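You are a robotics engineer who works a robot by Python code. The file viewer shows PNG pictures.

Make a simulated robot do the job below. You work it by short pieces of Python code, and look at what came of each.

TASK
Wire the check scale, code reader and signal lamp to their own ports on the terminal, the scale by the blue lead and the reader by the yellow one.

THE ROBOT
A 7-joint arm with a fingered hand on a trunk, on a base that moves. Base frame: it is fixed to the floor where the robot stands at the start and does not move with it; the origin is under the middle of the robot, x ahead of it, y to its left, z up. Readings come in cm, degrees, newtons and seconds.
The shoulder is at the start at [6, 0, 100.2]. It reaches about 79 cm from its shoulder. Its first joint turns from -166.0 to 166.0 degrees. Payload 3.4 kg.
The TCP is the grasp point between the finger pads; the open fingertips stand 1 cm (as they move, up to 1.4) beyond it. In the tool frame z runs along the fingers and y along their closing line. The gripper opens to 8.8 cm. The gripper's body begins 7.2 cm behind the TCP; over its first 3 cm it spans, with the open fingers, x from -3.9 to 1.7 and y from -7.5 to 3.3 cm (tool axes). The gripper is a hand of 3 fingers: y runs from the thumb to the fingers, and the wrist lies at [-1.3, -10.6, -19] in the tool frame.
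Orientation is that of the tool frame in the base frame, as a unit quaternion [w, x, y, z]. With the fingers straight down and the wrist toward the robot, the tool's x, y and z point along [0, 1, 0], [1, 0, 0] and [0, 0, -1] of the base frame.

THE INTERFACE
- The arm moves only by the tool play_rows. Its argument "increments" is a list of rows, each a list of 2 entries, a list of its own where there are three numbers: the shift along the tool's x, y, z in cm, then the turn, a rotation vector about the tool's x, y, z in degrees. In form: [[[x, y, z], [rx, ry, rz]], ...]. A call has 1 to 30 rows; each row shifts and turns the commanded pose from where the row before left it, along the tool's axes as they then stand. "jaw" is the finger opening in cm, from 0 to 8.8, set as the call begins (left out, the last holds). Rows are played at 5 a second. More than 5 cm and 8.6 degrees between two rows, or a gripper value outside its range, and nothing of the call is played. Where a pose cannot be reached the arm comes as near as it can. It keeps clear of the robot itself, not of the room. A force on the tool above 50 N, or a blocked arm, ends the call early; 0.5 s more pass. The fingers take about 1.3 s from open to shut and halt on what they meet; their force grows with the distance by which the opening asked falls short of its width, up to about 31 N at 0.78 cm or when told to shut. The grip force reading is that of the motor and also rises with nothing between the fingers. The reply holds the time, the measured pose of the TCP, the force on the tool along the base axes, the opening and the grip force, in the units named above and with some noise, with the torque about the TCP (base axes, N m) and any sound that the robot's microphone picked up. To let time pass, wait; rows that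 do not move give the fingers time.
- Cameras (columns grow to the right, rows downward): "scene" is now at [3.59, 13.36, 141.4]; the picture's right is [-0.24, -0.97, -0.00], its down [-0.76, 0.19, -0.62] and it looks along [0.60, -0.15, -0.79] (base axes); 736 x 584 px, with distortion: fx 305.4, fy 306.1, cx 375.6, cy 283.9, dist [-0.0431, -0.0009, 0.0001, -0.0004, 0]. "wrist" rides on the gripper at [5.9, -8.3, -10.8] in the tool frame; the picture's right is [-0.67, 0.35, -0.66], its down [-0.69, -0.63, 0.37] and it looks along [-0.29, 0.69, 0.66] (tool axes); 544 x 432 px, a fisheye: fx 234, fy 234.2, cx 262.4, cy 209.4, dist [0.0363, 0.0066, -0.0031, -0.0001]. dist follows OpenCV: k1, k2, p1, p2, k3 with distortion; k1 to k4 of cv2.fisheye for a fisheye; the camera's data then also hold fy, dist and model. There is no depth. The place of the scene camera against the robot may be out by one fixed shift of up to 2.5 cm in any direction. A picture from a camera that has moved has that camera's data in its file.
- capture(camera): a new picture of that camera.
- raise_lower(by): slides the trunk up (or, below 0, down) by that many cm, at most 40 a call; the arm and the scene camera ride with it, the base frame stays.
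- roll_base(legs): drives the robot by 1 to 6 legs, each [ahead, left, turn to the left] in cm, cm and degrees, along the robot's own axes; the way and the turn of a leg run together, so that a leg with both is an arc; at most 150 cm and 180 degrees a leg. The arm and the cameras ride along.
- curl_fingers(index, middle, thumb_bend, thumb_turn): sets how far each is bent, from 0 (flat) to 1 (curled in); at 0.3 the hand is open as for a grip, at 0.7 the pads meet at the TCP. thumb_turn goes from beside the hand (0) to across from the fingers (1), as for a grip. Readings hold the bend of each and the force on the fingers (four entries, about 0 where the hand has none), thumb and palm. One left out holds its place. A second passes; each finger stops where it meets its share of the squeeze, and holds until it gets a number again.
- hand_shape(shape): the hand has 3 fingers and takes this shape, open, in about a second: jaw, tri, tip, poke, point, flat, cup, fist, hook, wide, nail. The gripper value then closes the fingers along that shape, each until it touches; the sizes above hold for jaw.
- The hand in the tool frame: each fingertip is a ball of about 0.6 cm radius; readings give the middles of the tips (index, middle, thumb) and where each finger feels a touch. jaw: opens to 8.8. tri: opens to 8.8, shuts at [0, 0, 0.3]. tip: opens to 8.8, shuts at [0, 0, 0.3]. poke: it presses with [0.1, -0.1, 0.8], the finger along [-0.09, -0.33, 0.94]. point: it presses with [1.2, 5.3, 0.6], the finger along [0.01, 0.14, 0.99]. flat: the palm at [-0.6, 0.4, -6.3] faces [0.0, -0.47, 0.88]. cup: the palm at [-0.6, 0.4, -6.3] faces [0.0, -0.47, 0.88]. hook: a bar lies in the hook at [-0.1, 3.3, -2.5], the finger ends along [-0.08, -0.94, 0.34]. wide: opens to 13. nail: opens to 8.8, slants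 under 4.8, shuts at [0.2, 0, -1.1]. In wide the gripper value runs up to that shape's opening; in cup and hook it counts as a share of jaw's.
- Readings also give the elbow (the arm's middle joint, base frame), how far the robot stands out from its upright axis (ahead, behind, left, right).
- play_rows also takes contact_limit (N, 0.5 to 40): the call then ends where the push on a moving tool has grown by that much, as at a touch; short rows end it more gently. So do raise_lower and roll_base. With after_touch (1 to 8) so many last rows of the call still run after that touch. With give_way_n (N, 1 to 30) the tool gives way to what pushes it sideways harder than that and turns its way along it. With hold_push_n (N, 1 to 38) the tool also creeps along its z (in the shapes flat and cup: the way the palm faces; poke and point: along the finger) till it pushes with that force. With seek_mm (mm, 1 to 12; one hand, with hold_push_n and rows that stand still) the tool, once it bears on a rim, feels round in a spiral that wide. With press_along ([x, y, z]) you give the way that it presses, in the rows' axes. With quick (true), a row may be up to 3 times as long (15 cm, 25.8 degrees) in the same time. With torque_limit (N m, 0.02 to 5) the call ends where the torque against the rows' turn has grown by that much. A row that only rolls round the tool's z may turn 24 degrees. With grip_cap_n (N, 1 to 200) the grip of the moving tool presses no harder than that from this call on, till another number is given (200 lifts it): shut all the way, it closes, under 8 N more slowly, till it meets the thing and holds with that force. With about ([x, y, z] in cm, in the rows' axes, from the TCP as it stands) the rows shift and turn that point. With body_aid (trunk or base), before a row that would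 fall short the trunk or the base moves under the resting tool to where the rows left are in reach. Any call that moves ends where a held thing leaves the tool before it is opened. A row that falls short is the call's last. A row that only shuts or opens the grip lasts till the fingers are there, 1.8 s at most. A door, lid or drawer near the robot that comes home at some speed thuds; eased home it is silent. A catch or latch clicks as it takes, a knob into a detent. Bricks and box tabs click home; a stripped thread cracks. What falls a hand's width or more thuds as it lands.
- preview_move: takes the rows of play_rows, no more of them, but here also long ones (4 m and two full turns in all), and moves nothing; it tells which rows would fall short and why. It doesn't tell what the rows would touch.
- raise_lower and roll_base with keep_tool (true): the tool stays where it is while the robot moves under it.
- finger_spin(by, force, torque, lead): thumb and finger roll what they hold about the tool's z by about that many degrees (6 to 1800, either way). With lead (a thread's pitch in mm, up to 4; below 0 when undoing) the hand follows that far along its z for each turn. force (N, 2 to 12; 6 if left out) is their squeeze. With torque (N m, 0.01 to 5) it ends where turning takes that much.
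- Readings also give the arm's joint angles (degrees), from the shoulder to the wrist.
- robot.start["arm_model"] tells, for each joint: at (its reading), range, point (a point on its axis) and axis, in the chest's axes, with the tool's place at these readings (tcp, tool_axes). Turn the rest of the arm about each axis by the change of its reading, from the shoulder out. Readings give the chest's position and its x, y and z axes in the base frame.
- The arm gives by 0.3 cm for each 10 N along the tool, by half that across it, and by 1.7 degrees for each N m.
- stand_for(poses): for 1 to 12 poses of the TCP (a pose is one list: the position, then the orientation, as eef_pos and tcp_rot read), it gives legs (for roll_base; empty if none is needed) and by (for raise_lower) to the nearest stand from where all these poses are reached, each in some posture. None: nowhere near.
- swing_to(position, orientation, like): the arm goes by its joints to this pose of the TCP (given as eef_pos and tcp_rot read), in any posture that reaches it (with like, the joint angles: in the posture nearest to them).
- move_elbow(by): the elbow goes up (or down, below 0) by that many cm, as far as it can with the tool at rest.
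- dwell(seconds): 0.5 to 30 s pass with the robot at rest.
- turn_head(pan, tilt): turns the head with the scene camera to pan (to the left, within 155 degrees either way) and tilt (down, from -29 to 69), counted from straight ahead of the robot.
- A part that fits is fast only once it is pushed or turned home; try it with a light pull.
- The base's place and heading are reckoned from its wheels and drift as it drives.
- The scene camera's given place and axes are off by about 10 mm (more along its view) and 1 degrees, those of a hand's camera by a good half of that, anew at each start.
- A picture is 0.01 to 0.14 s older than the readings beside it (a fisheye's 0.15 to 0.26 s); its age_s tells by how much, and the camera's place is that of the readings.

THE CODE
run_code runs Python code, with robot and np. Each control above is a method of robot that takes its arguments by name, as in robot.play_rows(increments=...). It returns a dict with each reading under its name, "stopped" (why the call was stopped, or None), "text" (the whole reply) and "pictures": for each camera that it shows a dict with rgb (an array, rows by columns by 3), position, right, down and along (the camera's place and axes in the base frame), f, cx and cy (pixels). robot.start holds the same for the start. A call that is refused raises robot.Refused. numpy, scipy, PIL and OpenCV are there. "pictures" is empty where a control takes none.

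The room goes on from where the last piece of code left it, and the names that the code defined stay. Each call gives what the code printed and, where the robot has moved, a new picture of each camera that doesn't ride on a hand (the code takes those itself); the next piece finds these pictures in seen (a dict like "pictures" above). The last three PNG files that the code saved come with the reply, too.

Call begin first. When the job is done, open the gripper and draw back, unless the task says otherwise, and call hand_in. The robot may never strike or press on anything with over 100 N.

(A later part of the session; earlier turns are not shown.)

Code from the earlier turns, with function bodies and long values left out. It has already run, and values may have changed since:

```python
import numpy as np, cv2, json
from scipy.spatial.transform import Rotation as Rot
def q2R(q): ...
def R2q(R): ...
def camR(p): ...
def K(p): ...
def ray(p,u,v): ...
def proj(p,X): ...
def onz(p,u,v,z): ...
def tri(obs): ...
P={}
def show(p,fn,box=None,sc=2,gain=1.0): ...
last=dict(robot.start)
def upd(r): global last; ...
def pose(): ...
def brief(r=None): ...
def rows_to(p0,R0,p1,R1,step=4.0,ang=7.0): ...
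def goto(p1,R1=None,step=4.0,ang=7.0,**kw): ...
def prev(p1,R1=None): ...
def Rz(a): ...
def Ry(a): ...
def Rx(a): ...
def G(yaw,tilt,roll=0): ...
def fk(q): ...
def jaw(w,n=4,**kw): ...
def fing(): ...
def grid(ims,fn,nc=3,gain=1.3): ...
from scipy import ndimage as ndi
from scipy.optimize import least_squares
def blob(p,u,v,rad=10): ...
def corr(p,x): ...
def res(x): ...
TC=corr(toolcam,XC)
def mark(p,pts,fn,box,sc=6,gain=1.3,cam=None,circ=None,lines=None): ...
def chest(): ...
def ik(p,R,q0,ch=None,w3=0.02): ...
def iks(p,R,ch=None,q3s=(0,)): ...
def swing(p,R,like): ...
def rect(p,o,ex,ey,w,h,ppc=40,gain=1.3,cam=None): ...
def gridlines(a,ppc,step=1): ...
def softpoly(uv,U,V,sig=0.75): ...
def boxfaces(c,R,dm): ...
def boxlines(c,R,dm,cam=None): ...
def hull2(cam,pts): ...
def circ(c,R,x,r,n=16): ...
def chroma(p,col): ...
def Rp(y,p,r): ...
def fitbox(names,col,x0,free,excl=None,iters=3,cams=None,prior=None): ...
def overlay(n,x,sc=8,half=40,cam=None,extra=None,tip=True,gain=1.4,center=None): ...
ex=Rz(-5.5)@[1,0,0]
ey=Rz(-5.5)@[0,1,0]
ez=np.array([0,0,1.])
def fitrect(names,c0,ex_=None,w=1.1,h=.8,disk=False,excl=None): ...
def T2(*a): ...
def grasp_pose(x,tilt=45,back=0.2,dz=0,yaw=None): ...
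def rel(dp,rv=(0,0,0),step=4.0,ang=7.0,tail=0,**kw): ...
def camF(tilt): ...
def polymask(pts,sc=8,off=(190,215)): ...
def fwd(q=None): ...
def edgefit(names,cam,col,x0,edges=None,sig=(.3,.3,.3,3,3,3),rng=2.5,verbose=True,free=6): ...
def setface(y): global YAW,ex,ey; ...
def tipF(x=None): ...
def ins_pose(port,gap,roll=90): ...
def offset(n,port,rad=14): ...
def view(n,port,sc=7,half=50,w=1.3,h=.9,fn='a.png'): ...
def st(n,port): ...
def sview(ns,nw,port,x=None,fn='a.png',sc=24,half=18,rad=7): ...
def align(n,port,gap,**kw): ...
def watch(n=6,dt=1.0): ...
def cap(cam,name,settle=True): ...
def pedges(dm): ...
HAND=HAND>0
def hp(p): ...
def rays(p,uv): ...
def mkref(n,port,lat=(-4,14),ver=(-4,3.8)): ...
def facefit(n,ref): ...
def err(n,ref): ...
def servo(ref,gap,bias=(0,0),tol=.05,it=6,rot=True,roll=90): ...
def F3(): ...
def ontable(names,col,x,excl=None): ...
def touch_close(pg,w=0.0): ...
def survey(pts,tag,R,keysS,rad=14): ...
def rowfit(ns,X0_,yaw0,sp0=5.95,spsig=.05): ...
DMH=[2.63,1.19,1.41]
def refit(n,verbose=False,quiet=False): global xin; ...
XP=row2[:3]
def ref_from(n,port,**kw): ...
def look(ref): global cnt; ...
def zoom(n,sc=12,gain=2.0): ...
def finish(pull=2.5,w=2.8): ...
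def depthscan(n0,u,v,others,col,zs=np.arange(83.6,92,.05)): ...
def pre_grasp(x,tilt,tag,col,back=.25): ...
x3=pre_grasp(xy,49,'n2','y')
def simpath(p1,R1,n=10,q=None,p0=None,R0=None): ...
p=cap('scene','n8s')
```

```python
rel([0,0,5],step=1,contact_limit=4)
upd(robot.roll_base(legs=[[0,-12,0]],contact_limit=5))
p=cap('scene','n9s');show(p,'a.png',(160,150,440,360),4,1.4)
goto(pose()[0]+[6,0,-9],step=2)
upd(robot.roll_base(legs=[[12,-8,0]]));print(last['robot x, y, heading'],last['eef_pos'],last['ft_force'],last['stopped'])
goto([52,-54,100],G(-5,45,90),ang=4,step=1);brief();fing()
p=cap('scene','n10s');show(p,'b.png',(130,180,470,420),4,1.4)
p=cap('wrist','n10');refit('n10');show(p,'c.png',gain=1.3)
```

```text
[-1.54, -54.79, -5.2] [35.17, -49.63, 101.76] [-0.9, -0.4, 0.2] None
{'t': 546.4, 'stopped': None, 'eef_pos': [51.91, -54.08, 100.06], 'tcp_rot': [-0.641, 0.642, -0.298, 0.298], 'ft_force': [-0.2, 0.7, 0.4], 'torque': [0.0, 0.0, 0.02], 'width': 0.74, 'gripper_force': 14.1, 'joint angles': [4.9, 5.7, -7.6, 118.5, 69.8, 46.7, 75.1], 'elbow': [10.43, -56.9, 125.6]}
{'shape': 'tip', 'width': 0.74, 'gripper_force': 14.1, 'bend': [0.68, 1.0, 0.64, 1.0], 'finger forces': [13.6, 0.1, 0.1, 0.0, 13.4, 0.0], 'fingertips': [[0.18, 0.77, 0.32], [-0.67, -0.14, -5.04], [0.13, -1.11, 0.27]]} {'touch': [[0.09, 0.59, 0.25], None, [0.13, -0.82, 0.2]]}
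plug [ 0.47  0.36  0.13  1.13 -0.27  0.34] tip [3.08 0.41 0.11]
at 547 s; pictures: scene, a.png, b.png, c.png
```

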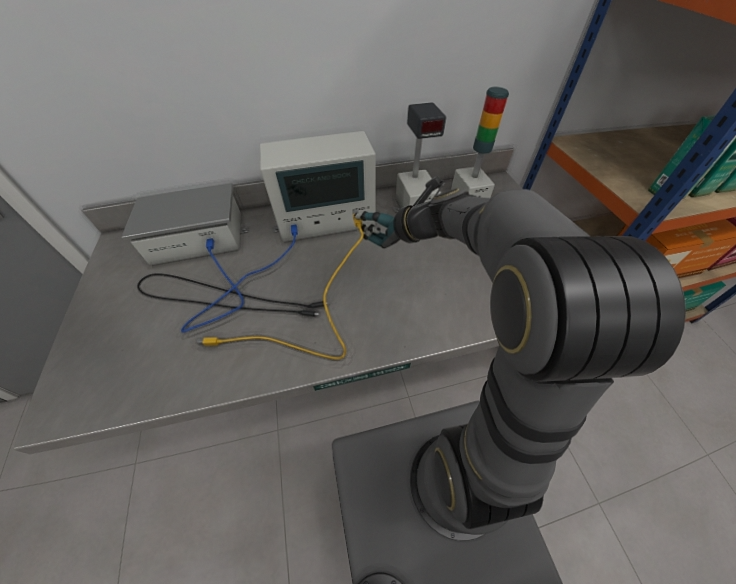

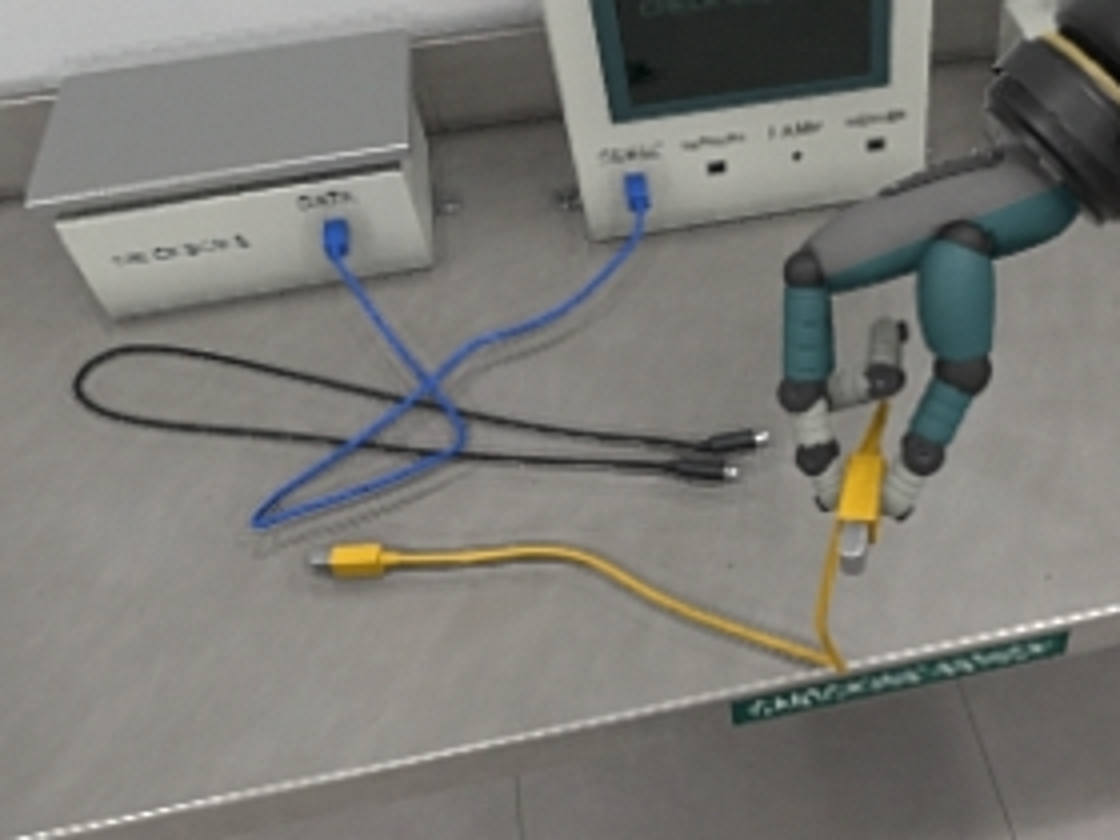

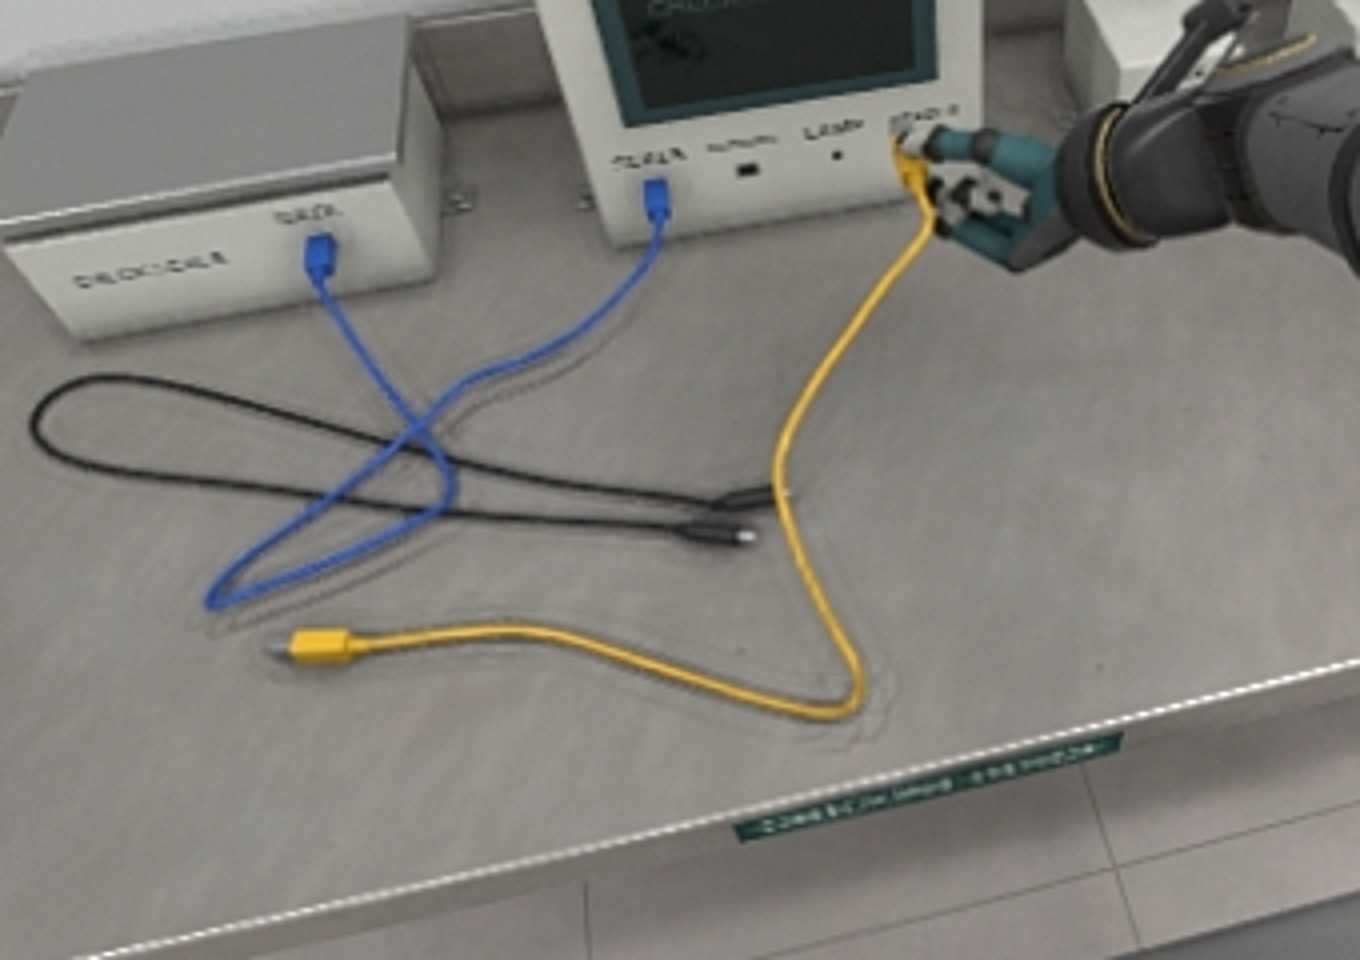

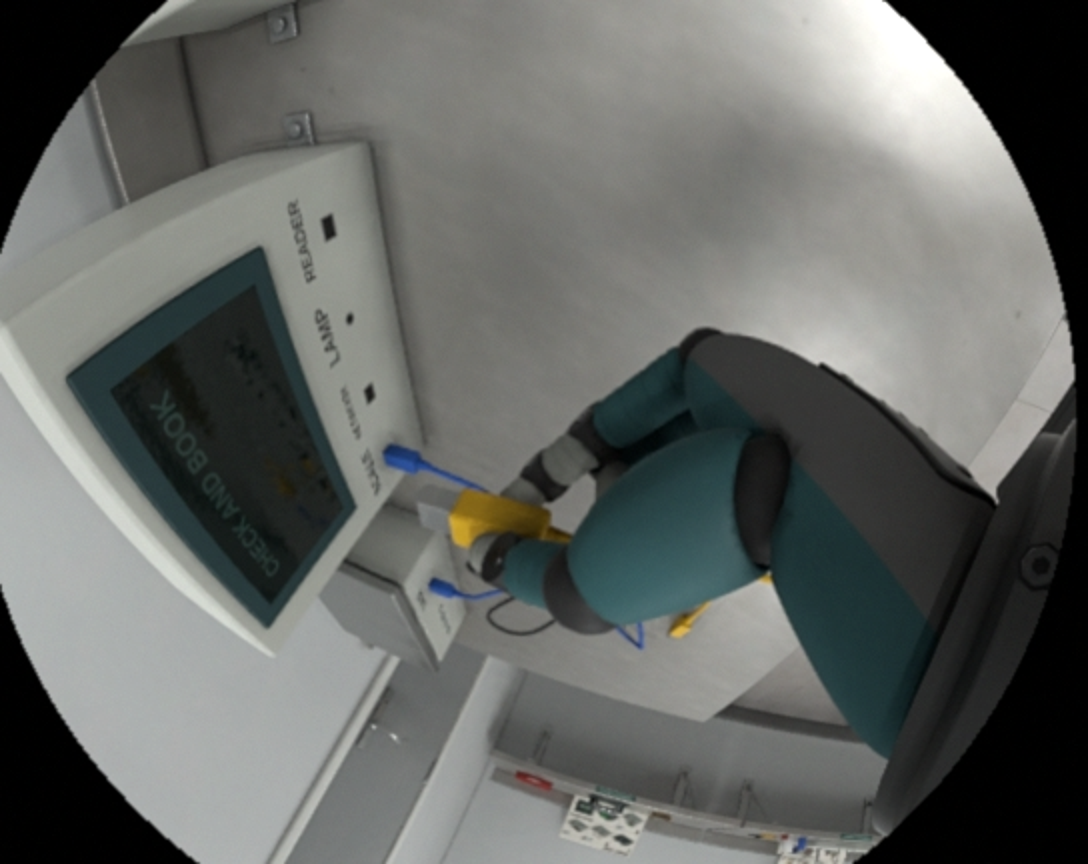

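```python
p=P['n10'];XR=XP-ey*18;u,v=proj(p,XR)[0];print(u,v,blob(p,164,113.5,8))
RI=G(-4.9,45,90)
o=survey([[57,-50.5,92],[54,-59,93],[58,-63,90.5],[59.5,-57.5,89.5]],'o',RI,{'tR':XR,'tL':XR+ey*6,'tN':XR+ey*12})
def rowfit(ns,X0_,yaw0,sp0=5.98,spsig=.03,ks=range(4)):
    ob=[]
    for j,n in enumerate(ns):
        p=P[n]
        for k in ks:
            u,v=proj(p,X0_-Rz(yaw0)[:,1]*sp0*k)[0]
            if not(20<u<520 and 14<v<420) or ndi.binary_dilation(HAND,iterations=5)[int(v),int(u)] or np.hypot(u-262,v-209)>262: continue
            a,b,m=blob(p,u,v,14)
            if np.hypot(a-u,b-v)<9: ob.append((j,k,a,b))
    def f(x):
        out=[]
        for j,k,a,b in ob: out.append((proj(corr(P[ns[j]],x[5+6*j:11+6*j]),x[:3]-Rz(x[3])[:,1]*x[4]*k)[0]-[a,b])/.2)
        out.append(x[5:]/np.tile([.06]*3+[.1]*3,len(ns)));out.append([(x[4]-sp0)/spsig]);return np.concatenate(out)
    s=least_squares(f,np.r_[X0_,yaw0,sp0,np.zeros(6*len(ns))],loss='soft_l1');print('row',s.x[:5].round(2),len(ob),np.std(s.fun).round(2));print(s.x[-6:].round(2));return s.x[:5],corr(P[ns[-1]],s.x[-6:])
row,_=rowfit(['n10','o0','o1','o2','o3'],o['tR'],YAW,ks=(0,-1,-2))
setface(row[3]);XP=row[:3];refit('o3')
pi_,Ri=ins_pose(XP,1.6);goto(pi_,Ri,step=1,contact_limit=3)
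cap('wrist','o4');refit('o4');row,cm=rowfit(['n10','o0','o1','o2','o3','o4'],XP,YAW,ks=(0,-1,-2));XP=row[:3]
def adopt(n,cm):
    p=P[n]
    for k in('position','right','down','along'):p[k]=cm[k]
    p['Rt']=camR(p)@camR(TC).T;p['tcp']=p['position']-p['Rt']@TC['position']
adopt('o4',cm)
e,X5=offset('o4',XP,9);view('o4',X5,fn='b.png');cap('scene','o4s',False);sview('o4s','o4',X5,rad=9)
```

```text
163.32045546399175 113.94074081205952 (np.float64(163.91347000190314), np.float64(113.22839649348178), 63)
   tR o0 [0.1 0.1] 188
   tR o1 [ 0.  -0.6] 84
   tR o2 [ 0.7 -0.5] 76
   tR o3 [ 0.4 -0.8] 150
tR [ 67.59 -59.2   88.46] [0.04, 0.03, 0.05, 0.01]
   tL o0 [-0.1  0.4] 31
   tL o1 [-0.2 -0.4] 12
   tL o2 [ 0.6 -0.3] 12
   tL o3 [ 0.2 -0.3] 17
tL [ 68.1  -53.19  88.49] [0.04, 0.05, 0.06, 0.01]
   tN o0 [-0.1  0.4] 74
   tN o1 [-0.3 -0.2] 31
   tN o2 [0.5 0. ] 23
   tN o3 [ 0.1 -0.1] 39
tN [ 68.57 -47.25  88.53] [0.04, 0.05, 0.06, 0.01]
row [ 67.46 -59.29  88.54  -5.03   6.  ] 15 0.31
[-0.01  0.01  0.02  0.02  0.01 -0.02]
plug [ 0.59  0.41  0.19  0.18  1.46 -0.93] tip [3.21 0.42 0.26]
plug [ 0.57  0.43  0.23 -0.41  1.11 -0.48] tip [3.19 0.41 0.28]
row [ 67.49 -59.28  88.55  -5.03   6.  ] 18 0.35
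[ 0.09 -0.    0.03  0.02  0.04 -0.  ]
port seen [ 67.49 -59.28  88.55] area 142 port-tip (along,left,up) [ 1.57 -0.18  0.09]
shift 2.2277720940946324 4.4481738039019945 14
px per cm left [[-3.63  0.59]] up [[-0.16 -3.01]] along [[-0.78 -2.27]]
at 566 s; pictures: scene, b.png, a.png
```

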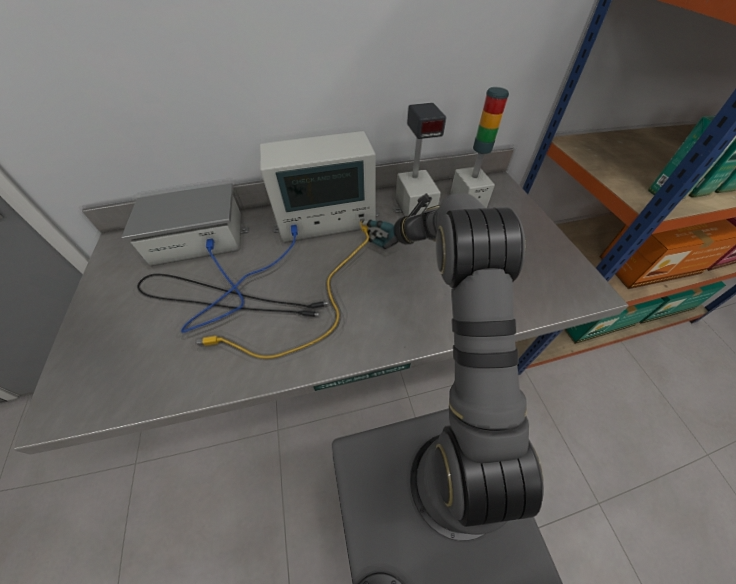

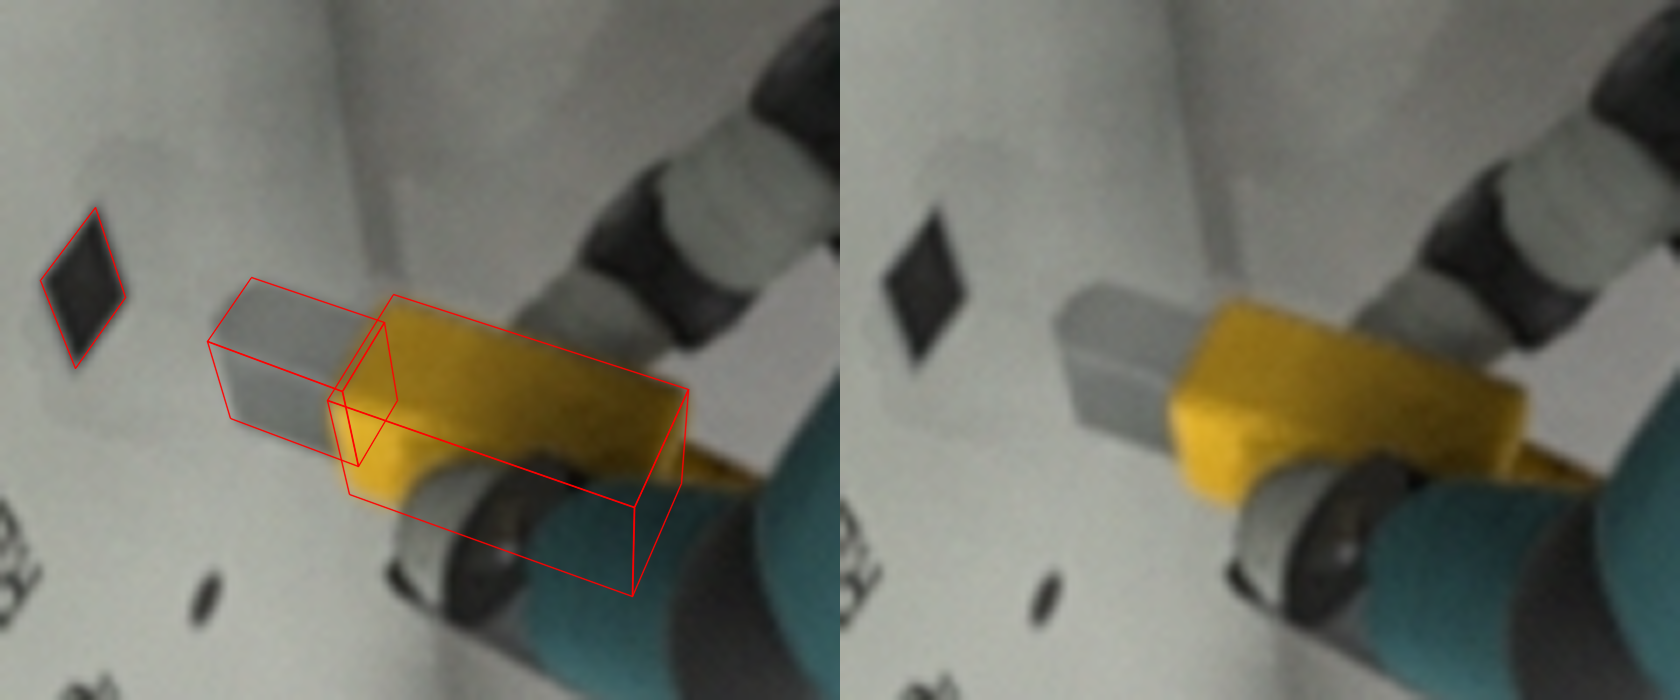

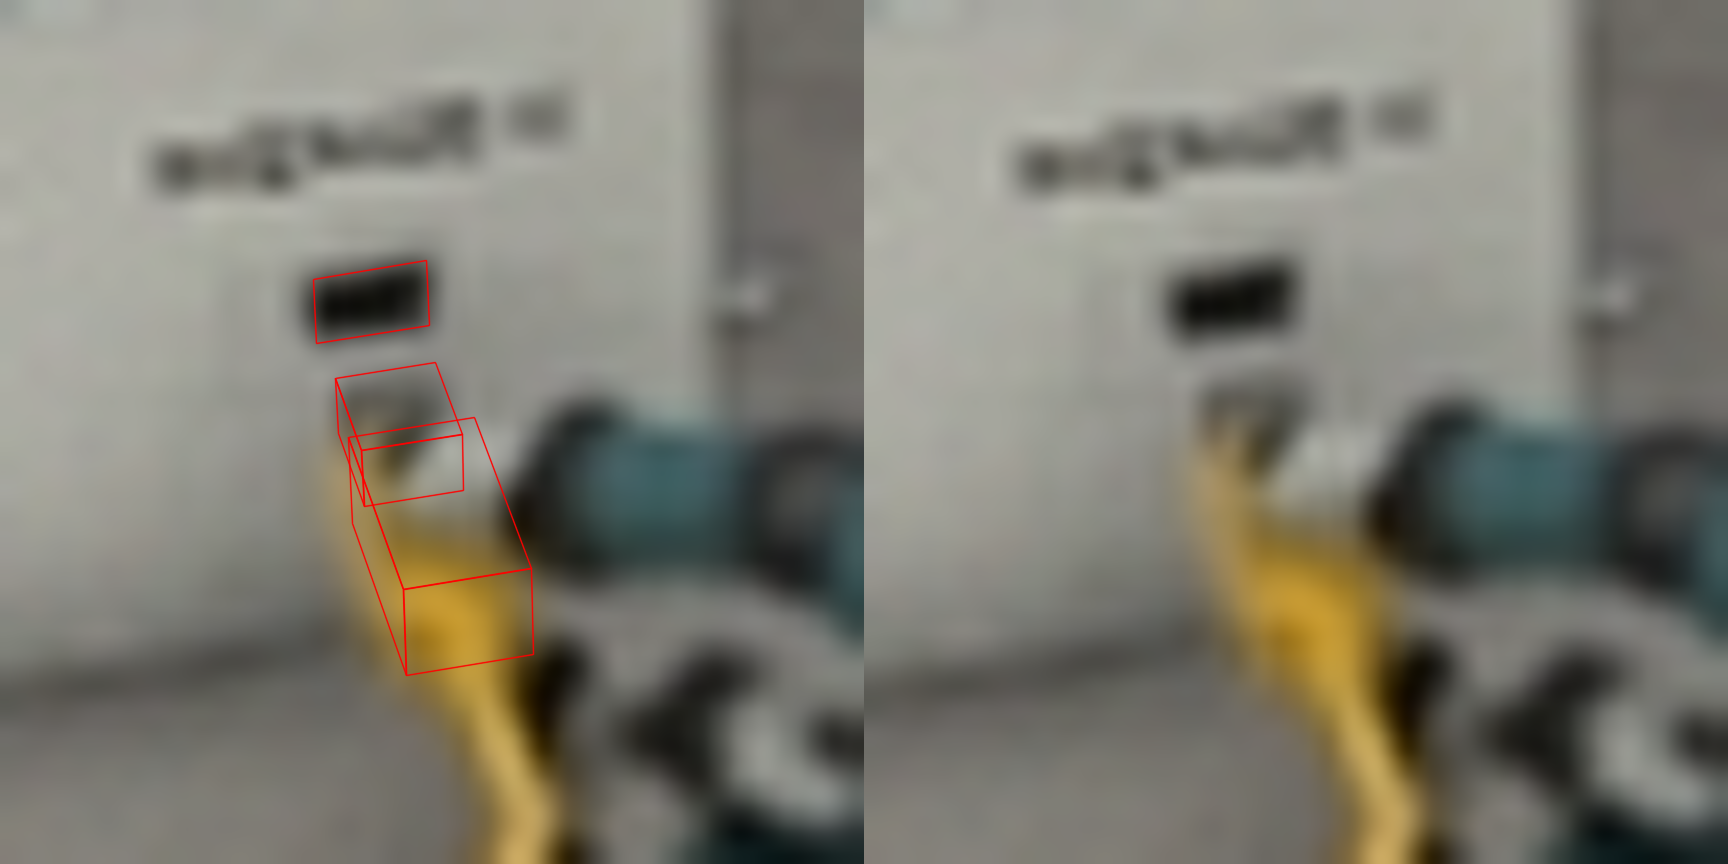

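```python
REF=ref_from('o4',XP,lat=(-2.6,15),ver=(-4,4))
def enter(REF,bias,roll=90):
    n,ok=servo(REF,.8,bias,tol=.12,it=4,roll=roll)
    n,ok=servo(REF,.3,bias,tol=.07,it=8,roll=roll);print(ok)
    if ok:
        r=rel(ex*1.0,step=.1,contact_limit=3);n2,e=look(REF);grid([zoom(n),zoom(n2)],'a.png',2,1)
enter(REF,(-.05,.04))
```

```text
port seen [ 67.49 -59.28  88.55] area 142 port-tip (along,left,up) [ 1.57 -0.18  0.09]
ref px 2758
g29 cam corr [-0.08  0.02 -0.04 -0.03  0.01  0.01] rms 0.007 | port-tip [ 1.58 -0.19  0.08] | plug yaw,pitch [ 0.9 -0.9]
   plug [ 0.57  0.44  0.24 -0.7   0.86] F [ 0.4  0.1 -0.1] grip 12.8 
g30 cam corr [ 0.05  0.06 -0.01 -0.01  0.03  0.01] rms 0.015 | port-tip [0.89 0.34 0.47] | plug yaw,pitch [-3.2 -9.9]
   plug [  0.58   0.39   0.39 -10.44   3.91] F [-0.3 -0.2  0. ] grip 13.2 
g31 cam corr [-0.01 -0.01 -0.18 -0.1   0.    0.02] rms 0.014 | port-tip [ 1.   -0.27 -0.57] | plug yaw,pitch [ 2.7 12.7]
   plug [0.43 0.36 0.17 2.28 1.17] F [ 0.2  0.2 -0.4] grip 13.2 
g32 cam corr [-0.02  0.13 -0.11 -0.06 -0.    0.01] rms 0.017 | port-tip [ 0.89 -0.09 -0.  ] | plug yaw,pitch [ 1.7 -0.7]
   plug [ 0.42  0.36  0.16  1.52 -0.56] F [-0.1  0.1 -0.1] grip 13.2 
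g33 cam corr [-0.02  0.17 -0.15 -0.04  0.03  0.02] rms 0.016 | port-tip [ 0.88  0.05 -0.07] | plug yaw,pitch [-0.2  0.4]
   plug [ 0.41  0.36  0.16  1.94 -0.35] F [-0.  -0.1 -0.4] grip 13.2 
g34 cam corr [-0.09  0.04 -0.04  0.01 -0.01 -0.01] rms 0.018 | port-tip [ 0.3   0.09 -0.03] | plug yaw,pitch [ 0.2 -0.1]
   plug [ 0.41  0.36  0.16  1.49 -0.67] F [ 0.1 -0.1 -0.3] grip 13.1 
True
STOP stopped in row 9: the force on the tool changed by as much as was asked; the commanded pose now lies on the row's line, as far along as the tool got
g35 cam corr [ 0.1   0.19 -0.05 -0.04 -0.03 -0.02] rms 0.021 | port-tip [-0.32 -0.08  0.1 ] | plug yaw,pitch [-0.1 -0.5]
   plug [ 0.45  0.36  0.06  1.06 -0.37] F [-1.4  0.4 -0.9] grip 15.0
at 579 s; pictures: scene, a.png
```

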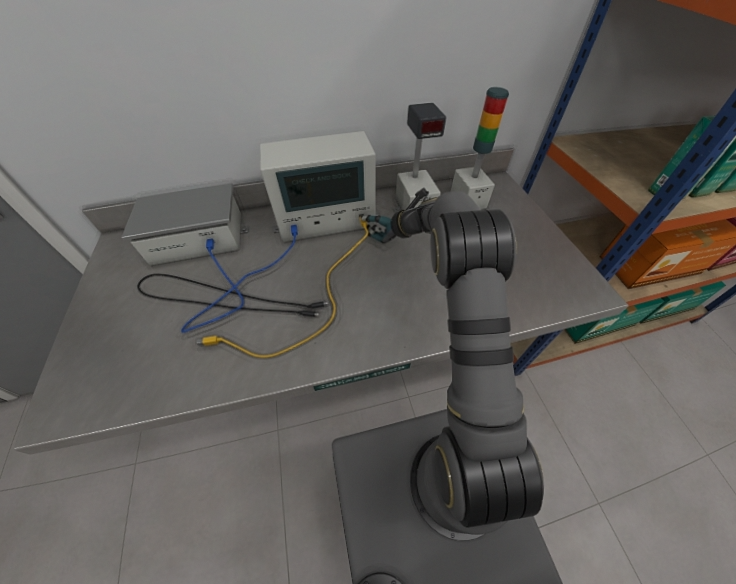

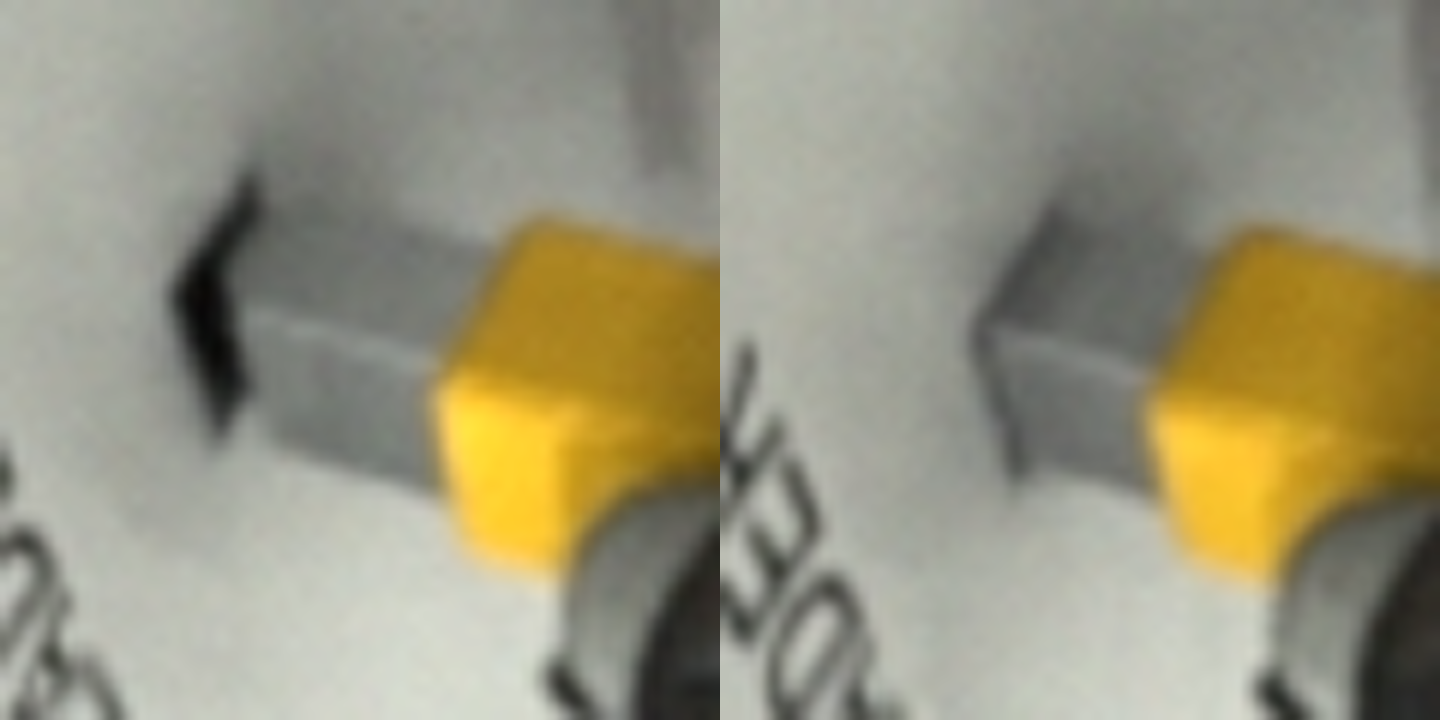

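```python
rel(-ez*.06)
r=rel(ex*.8,step=.1,contact_limit=6);print(r.get('heard'));n,e=look(REF)
r=rel(ex*1.9,step=.1,contact_limit=17);print(r.get('heard'),r['ft_force']);n2,e=look(REF);grid([zoom(n),zoom(n2)],'a.png',2,1)
```

```text
STOP stopped in row 9: the force on the tool changed by as much as was asked; the commanded pose now lies on the row's line, as far along as the tool got
None
g36 cam corr [-0.01  0.15 -0.02  0.01 -0.04  0.  ] rms 0.025 | port-tip [-0.68 -0.08  0.08] | plug yaw,pitch [0.8 0.2]
   plug [ 0.41  0.36  0.07  1.63 -1.22] F [-3.8  0.5  0.8] grip 30.4 
STOP stopped in row 20: the force on the tool changed by as much as was asked; the commanded pose now lies on the row's line, as far along as the tool got
snap [-8.4, 0.0, 3.3]
g37 cam corr [ 0.03  0.07 -0.    0.01 -0.01  0.01] rms 0.031 | port-tip [-1.64 -0.33  0.16] | plug yaw,pitch [ 4.6 -1.6]
   plug [ 0.41  0.33 -0.19 -0.03 -5.19] F [-7.3 -1.8  2.4] grip 30.3
at 588 s; pictures: scene, a.png
```

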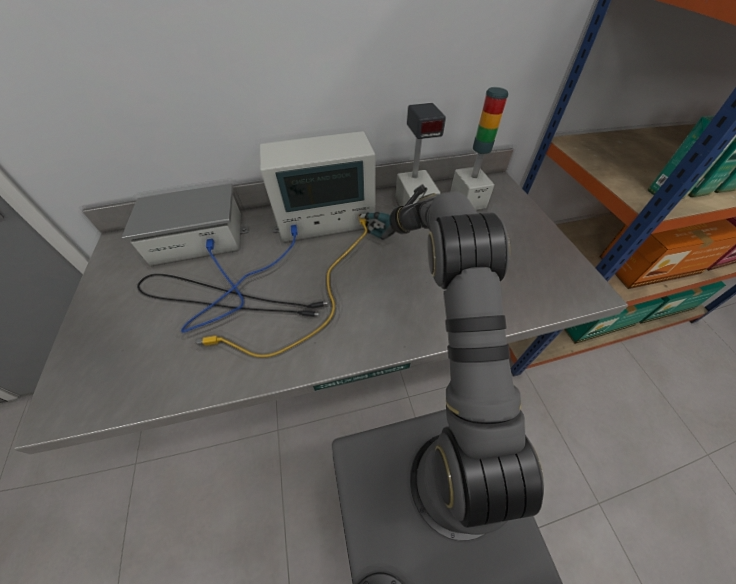

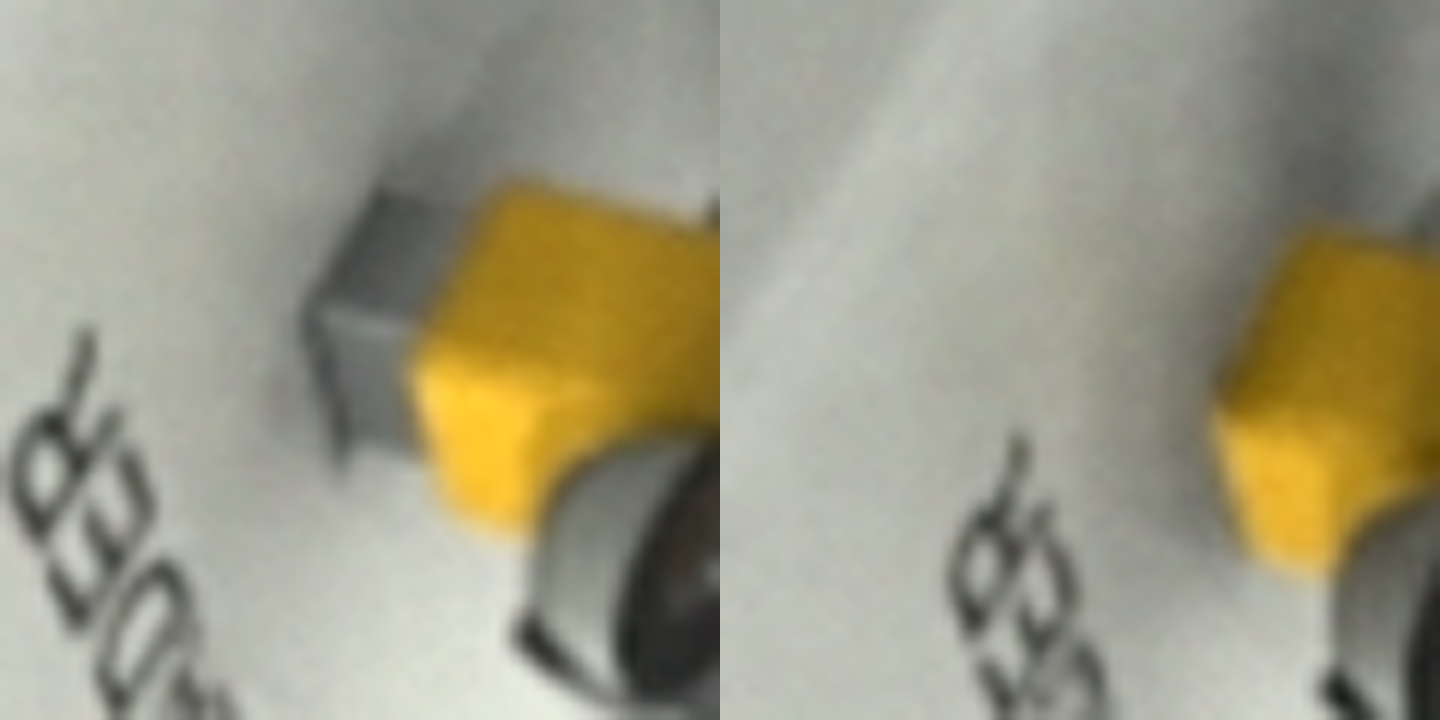

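```python
finish()
p=cap('wrist','r3');show(p,'a.png',gain=1.4)
goto([54,-60,100],G(-5,45,90))
p=cap('scene','r3s');show(p,'b.png',(130,180,470,420),4,1.4)
y1=onz(p,209.5,341,84.6);y1t=onz(p,199,341.7,84.6);print(y1,np.degrees(np.arctan2(*(y1t-y1)[1::-1])))
for b in(-54.8,-45,-35):
    print(b);iks(y1,G(75,48),(np.array([-1.5+(b+54.8)*.09,b,99.6]),Rz(-5)))
```

```text
[-4.9 -2.6  1.8] [-2.1 -2.4  1.4] [ 1.  -2.2  1.6] [ 4.4 -2.5  1.4] 
[ 1.1 -2.6  1.5] [-2.6 -3.   1.2] [-1.9 -2.3  1.6]
[-0.  -0.6  0.4]
{'t': 599.1, 'stopped': None, 'eef_pos': [60.24, -62.46, 91.27], 'tcp_rot': [-0.637, 0.641, -0.311, 0.294], 'ft_force': [0.0, -0.2, 0.4], 'torque': [-0.01, -0.03, -0.01], 'width': 2.91, 'gripper_force': 0.1, 'joint angles': [12.0, 36.5, -9.3, 92.2, 74.0, 53.3, 68.3], 'elbow': [21.6, -60.96, 118.68]}
[ 42.45535492 -18.844529    84.6       ] 75.52022820357514
-54.8
   0 [[-51, 27, 0, 120, 30, -28, 43], [-51, 27, 0, 120, -149, 28, -136]]
-45
   0 [[-38, 18, 0, 137, 5, -33, 58], [0, 23, 39, 137, -164, 35, -143]]
-35
   0 []
at 601 s; pictures: scene, a.png, b.png
```

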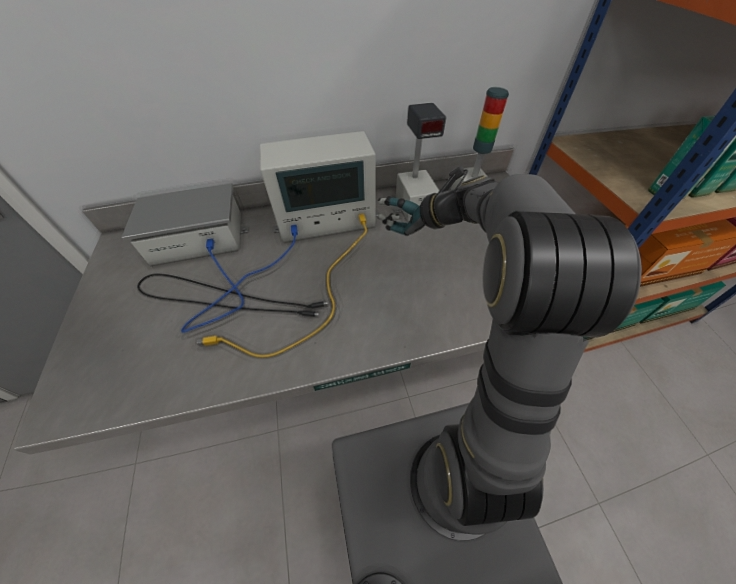

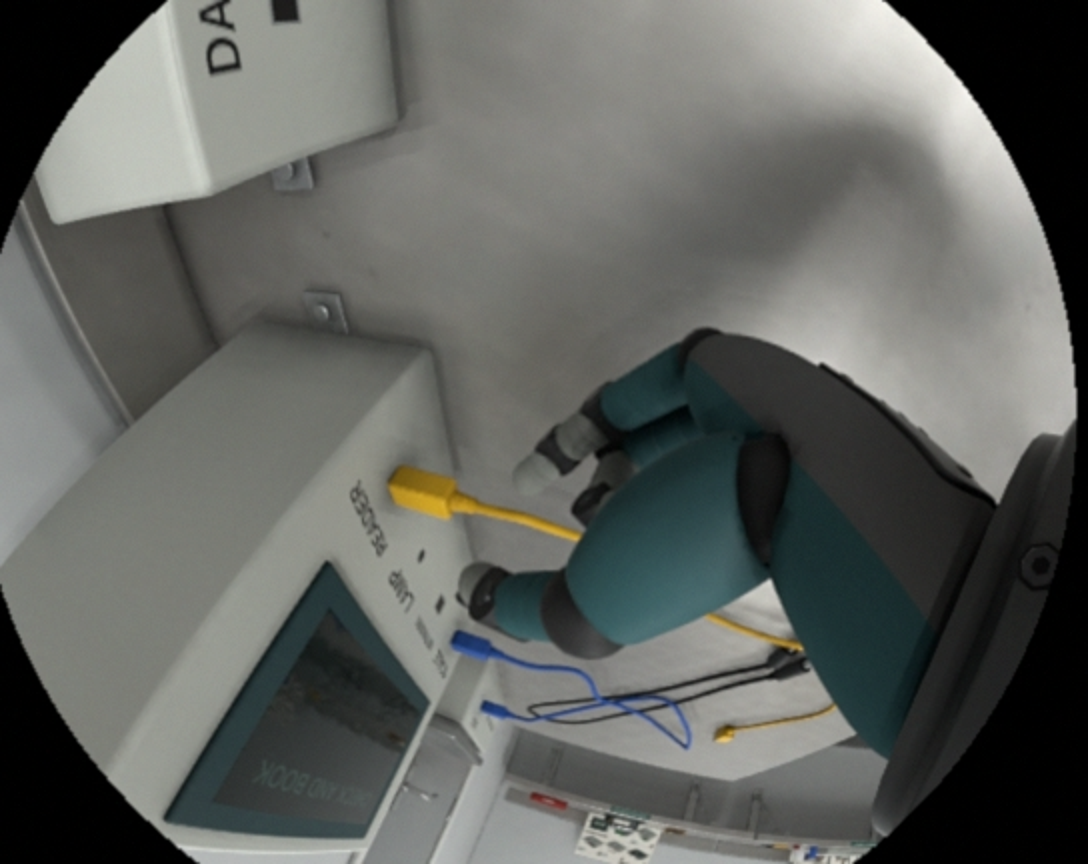

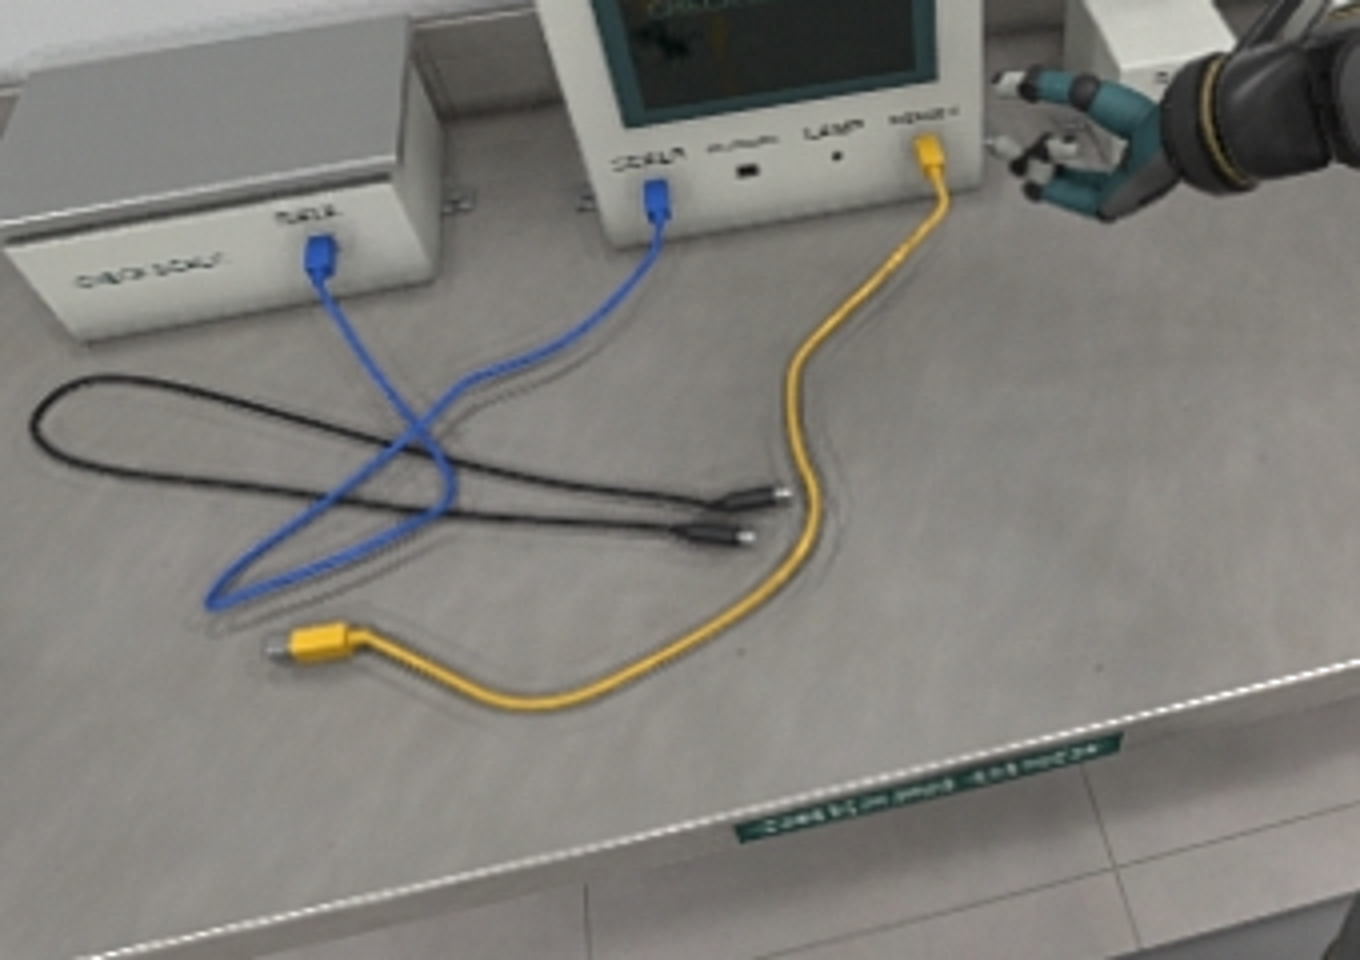

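```python
goto([48,-48,106],G(20,40,45),ang=6)
swing([46,-38,106],G(60,40,10),[-20,0,0,120,-20,-30,0])
goto([43,-24,92],G(76,42));a=cap('wrist','p0');brief()
goto([43,-21,89],G(78,47));b=cap('wrist','p1');brief()
show(a,'a.png',gain=1.3)
grid([gridlines(rect(P[n],[43,-19,84.9],[0,-1,0],[-1,0,0],12,12,60),60) for n in('p0','p1')],'b.png',2,1)
```

```text
ik [-24.5 -10.5   0.  115.3  -3.8  30.2  68.8] 0.0
{'t': 605.4, 'stopped': None, 'eef_pos': [46.07, -38.19, 105.9], 'tcp_rot': [-0.242, 0.826, 0.442, 0.253], 'ft_force': [-0.1, -1.0, 0.6], 'torque': [0.0, 0.0, -0.01], 'width': 2.91, 'gripper_force': 0.0, 'joint angles': [-21.6, -10.4, 2.4, 115.2, -2.3, 30.2, 67.5], 'elbow': [2.99, -55.76, 125.93]}
{'t': 608.1, 'stopped': None, 'eef_pos': [42.88, -23.79, 92.07], 'tcp_rot': [-0.221, 0.735, 0.576, 0.282], 'ft_force': [0.5, -0.4, 0.7], 'torque': [-0.03, 0.02, 0.01], 'width': 2.91, 'gripper_force': 0.0, 'joint angles': [7.0, 16.7, 55.3, 124.9, -117.3, 21.8, 172.4], 'elbow': [14.25, -54.46, 124.04]}
{'t': 609.8, 'stopped': None, 'eef_pos': [43.18, -20.95, 89.06], 'tcp_rot': [-0.25, 0.714, 0.576, 0.311], 'ft_force': [-0.7, 0.2, -1.1], 'torque': [0.01, 0.02, 0.01], 'width': 2.91, 'gripper_force': 0.0, 'joint angles': [14.2, 40.7, 68.2, 123.5, -133.7, 38.8, 172.7], 'elbow': [22.46, -58.23, 118.57]}
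at 610 s; pictures: scene, a.png, b.png
```

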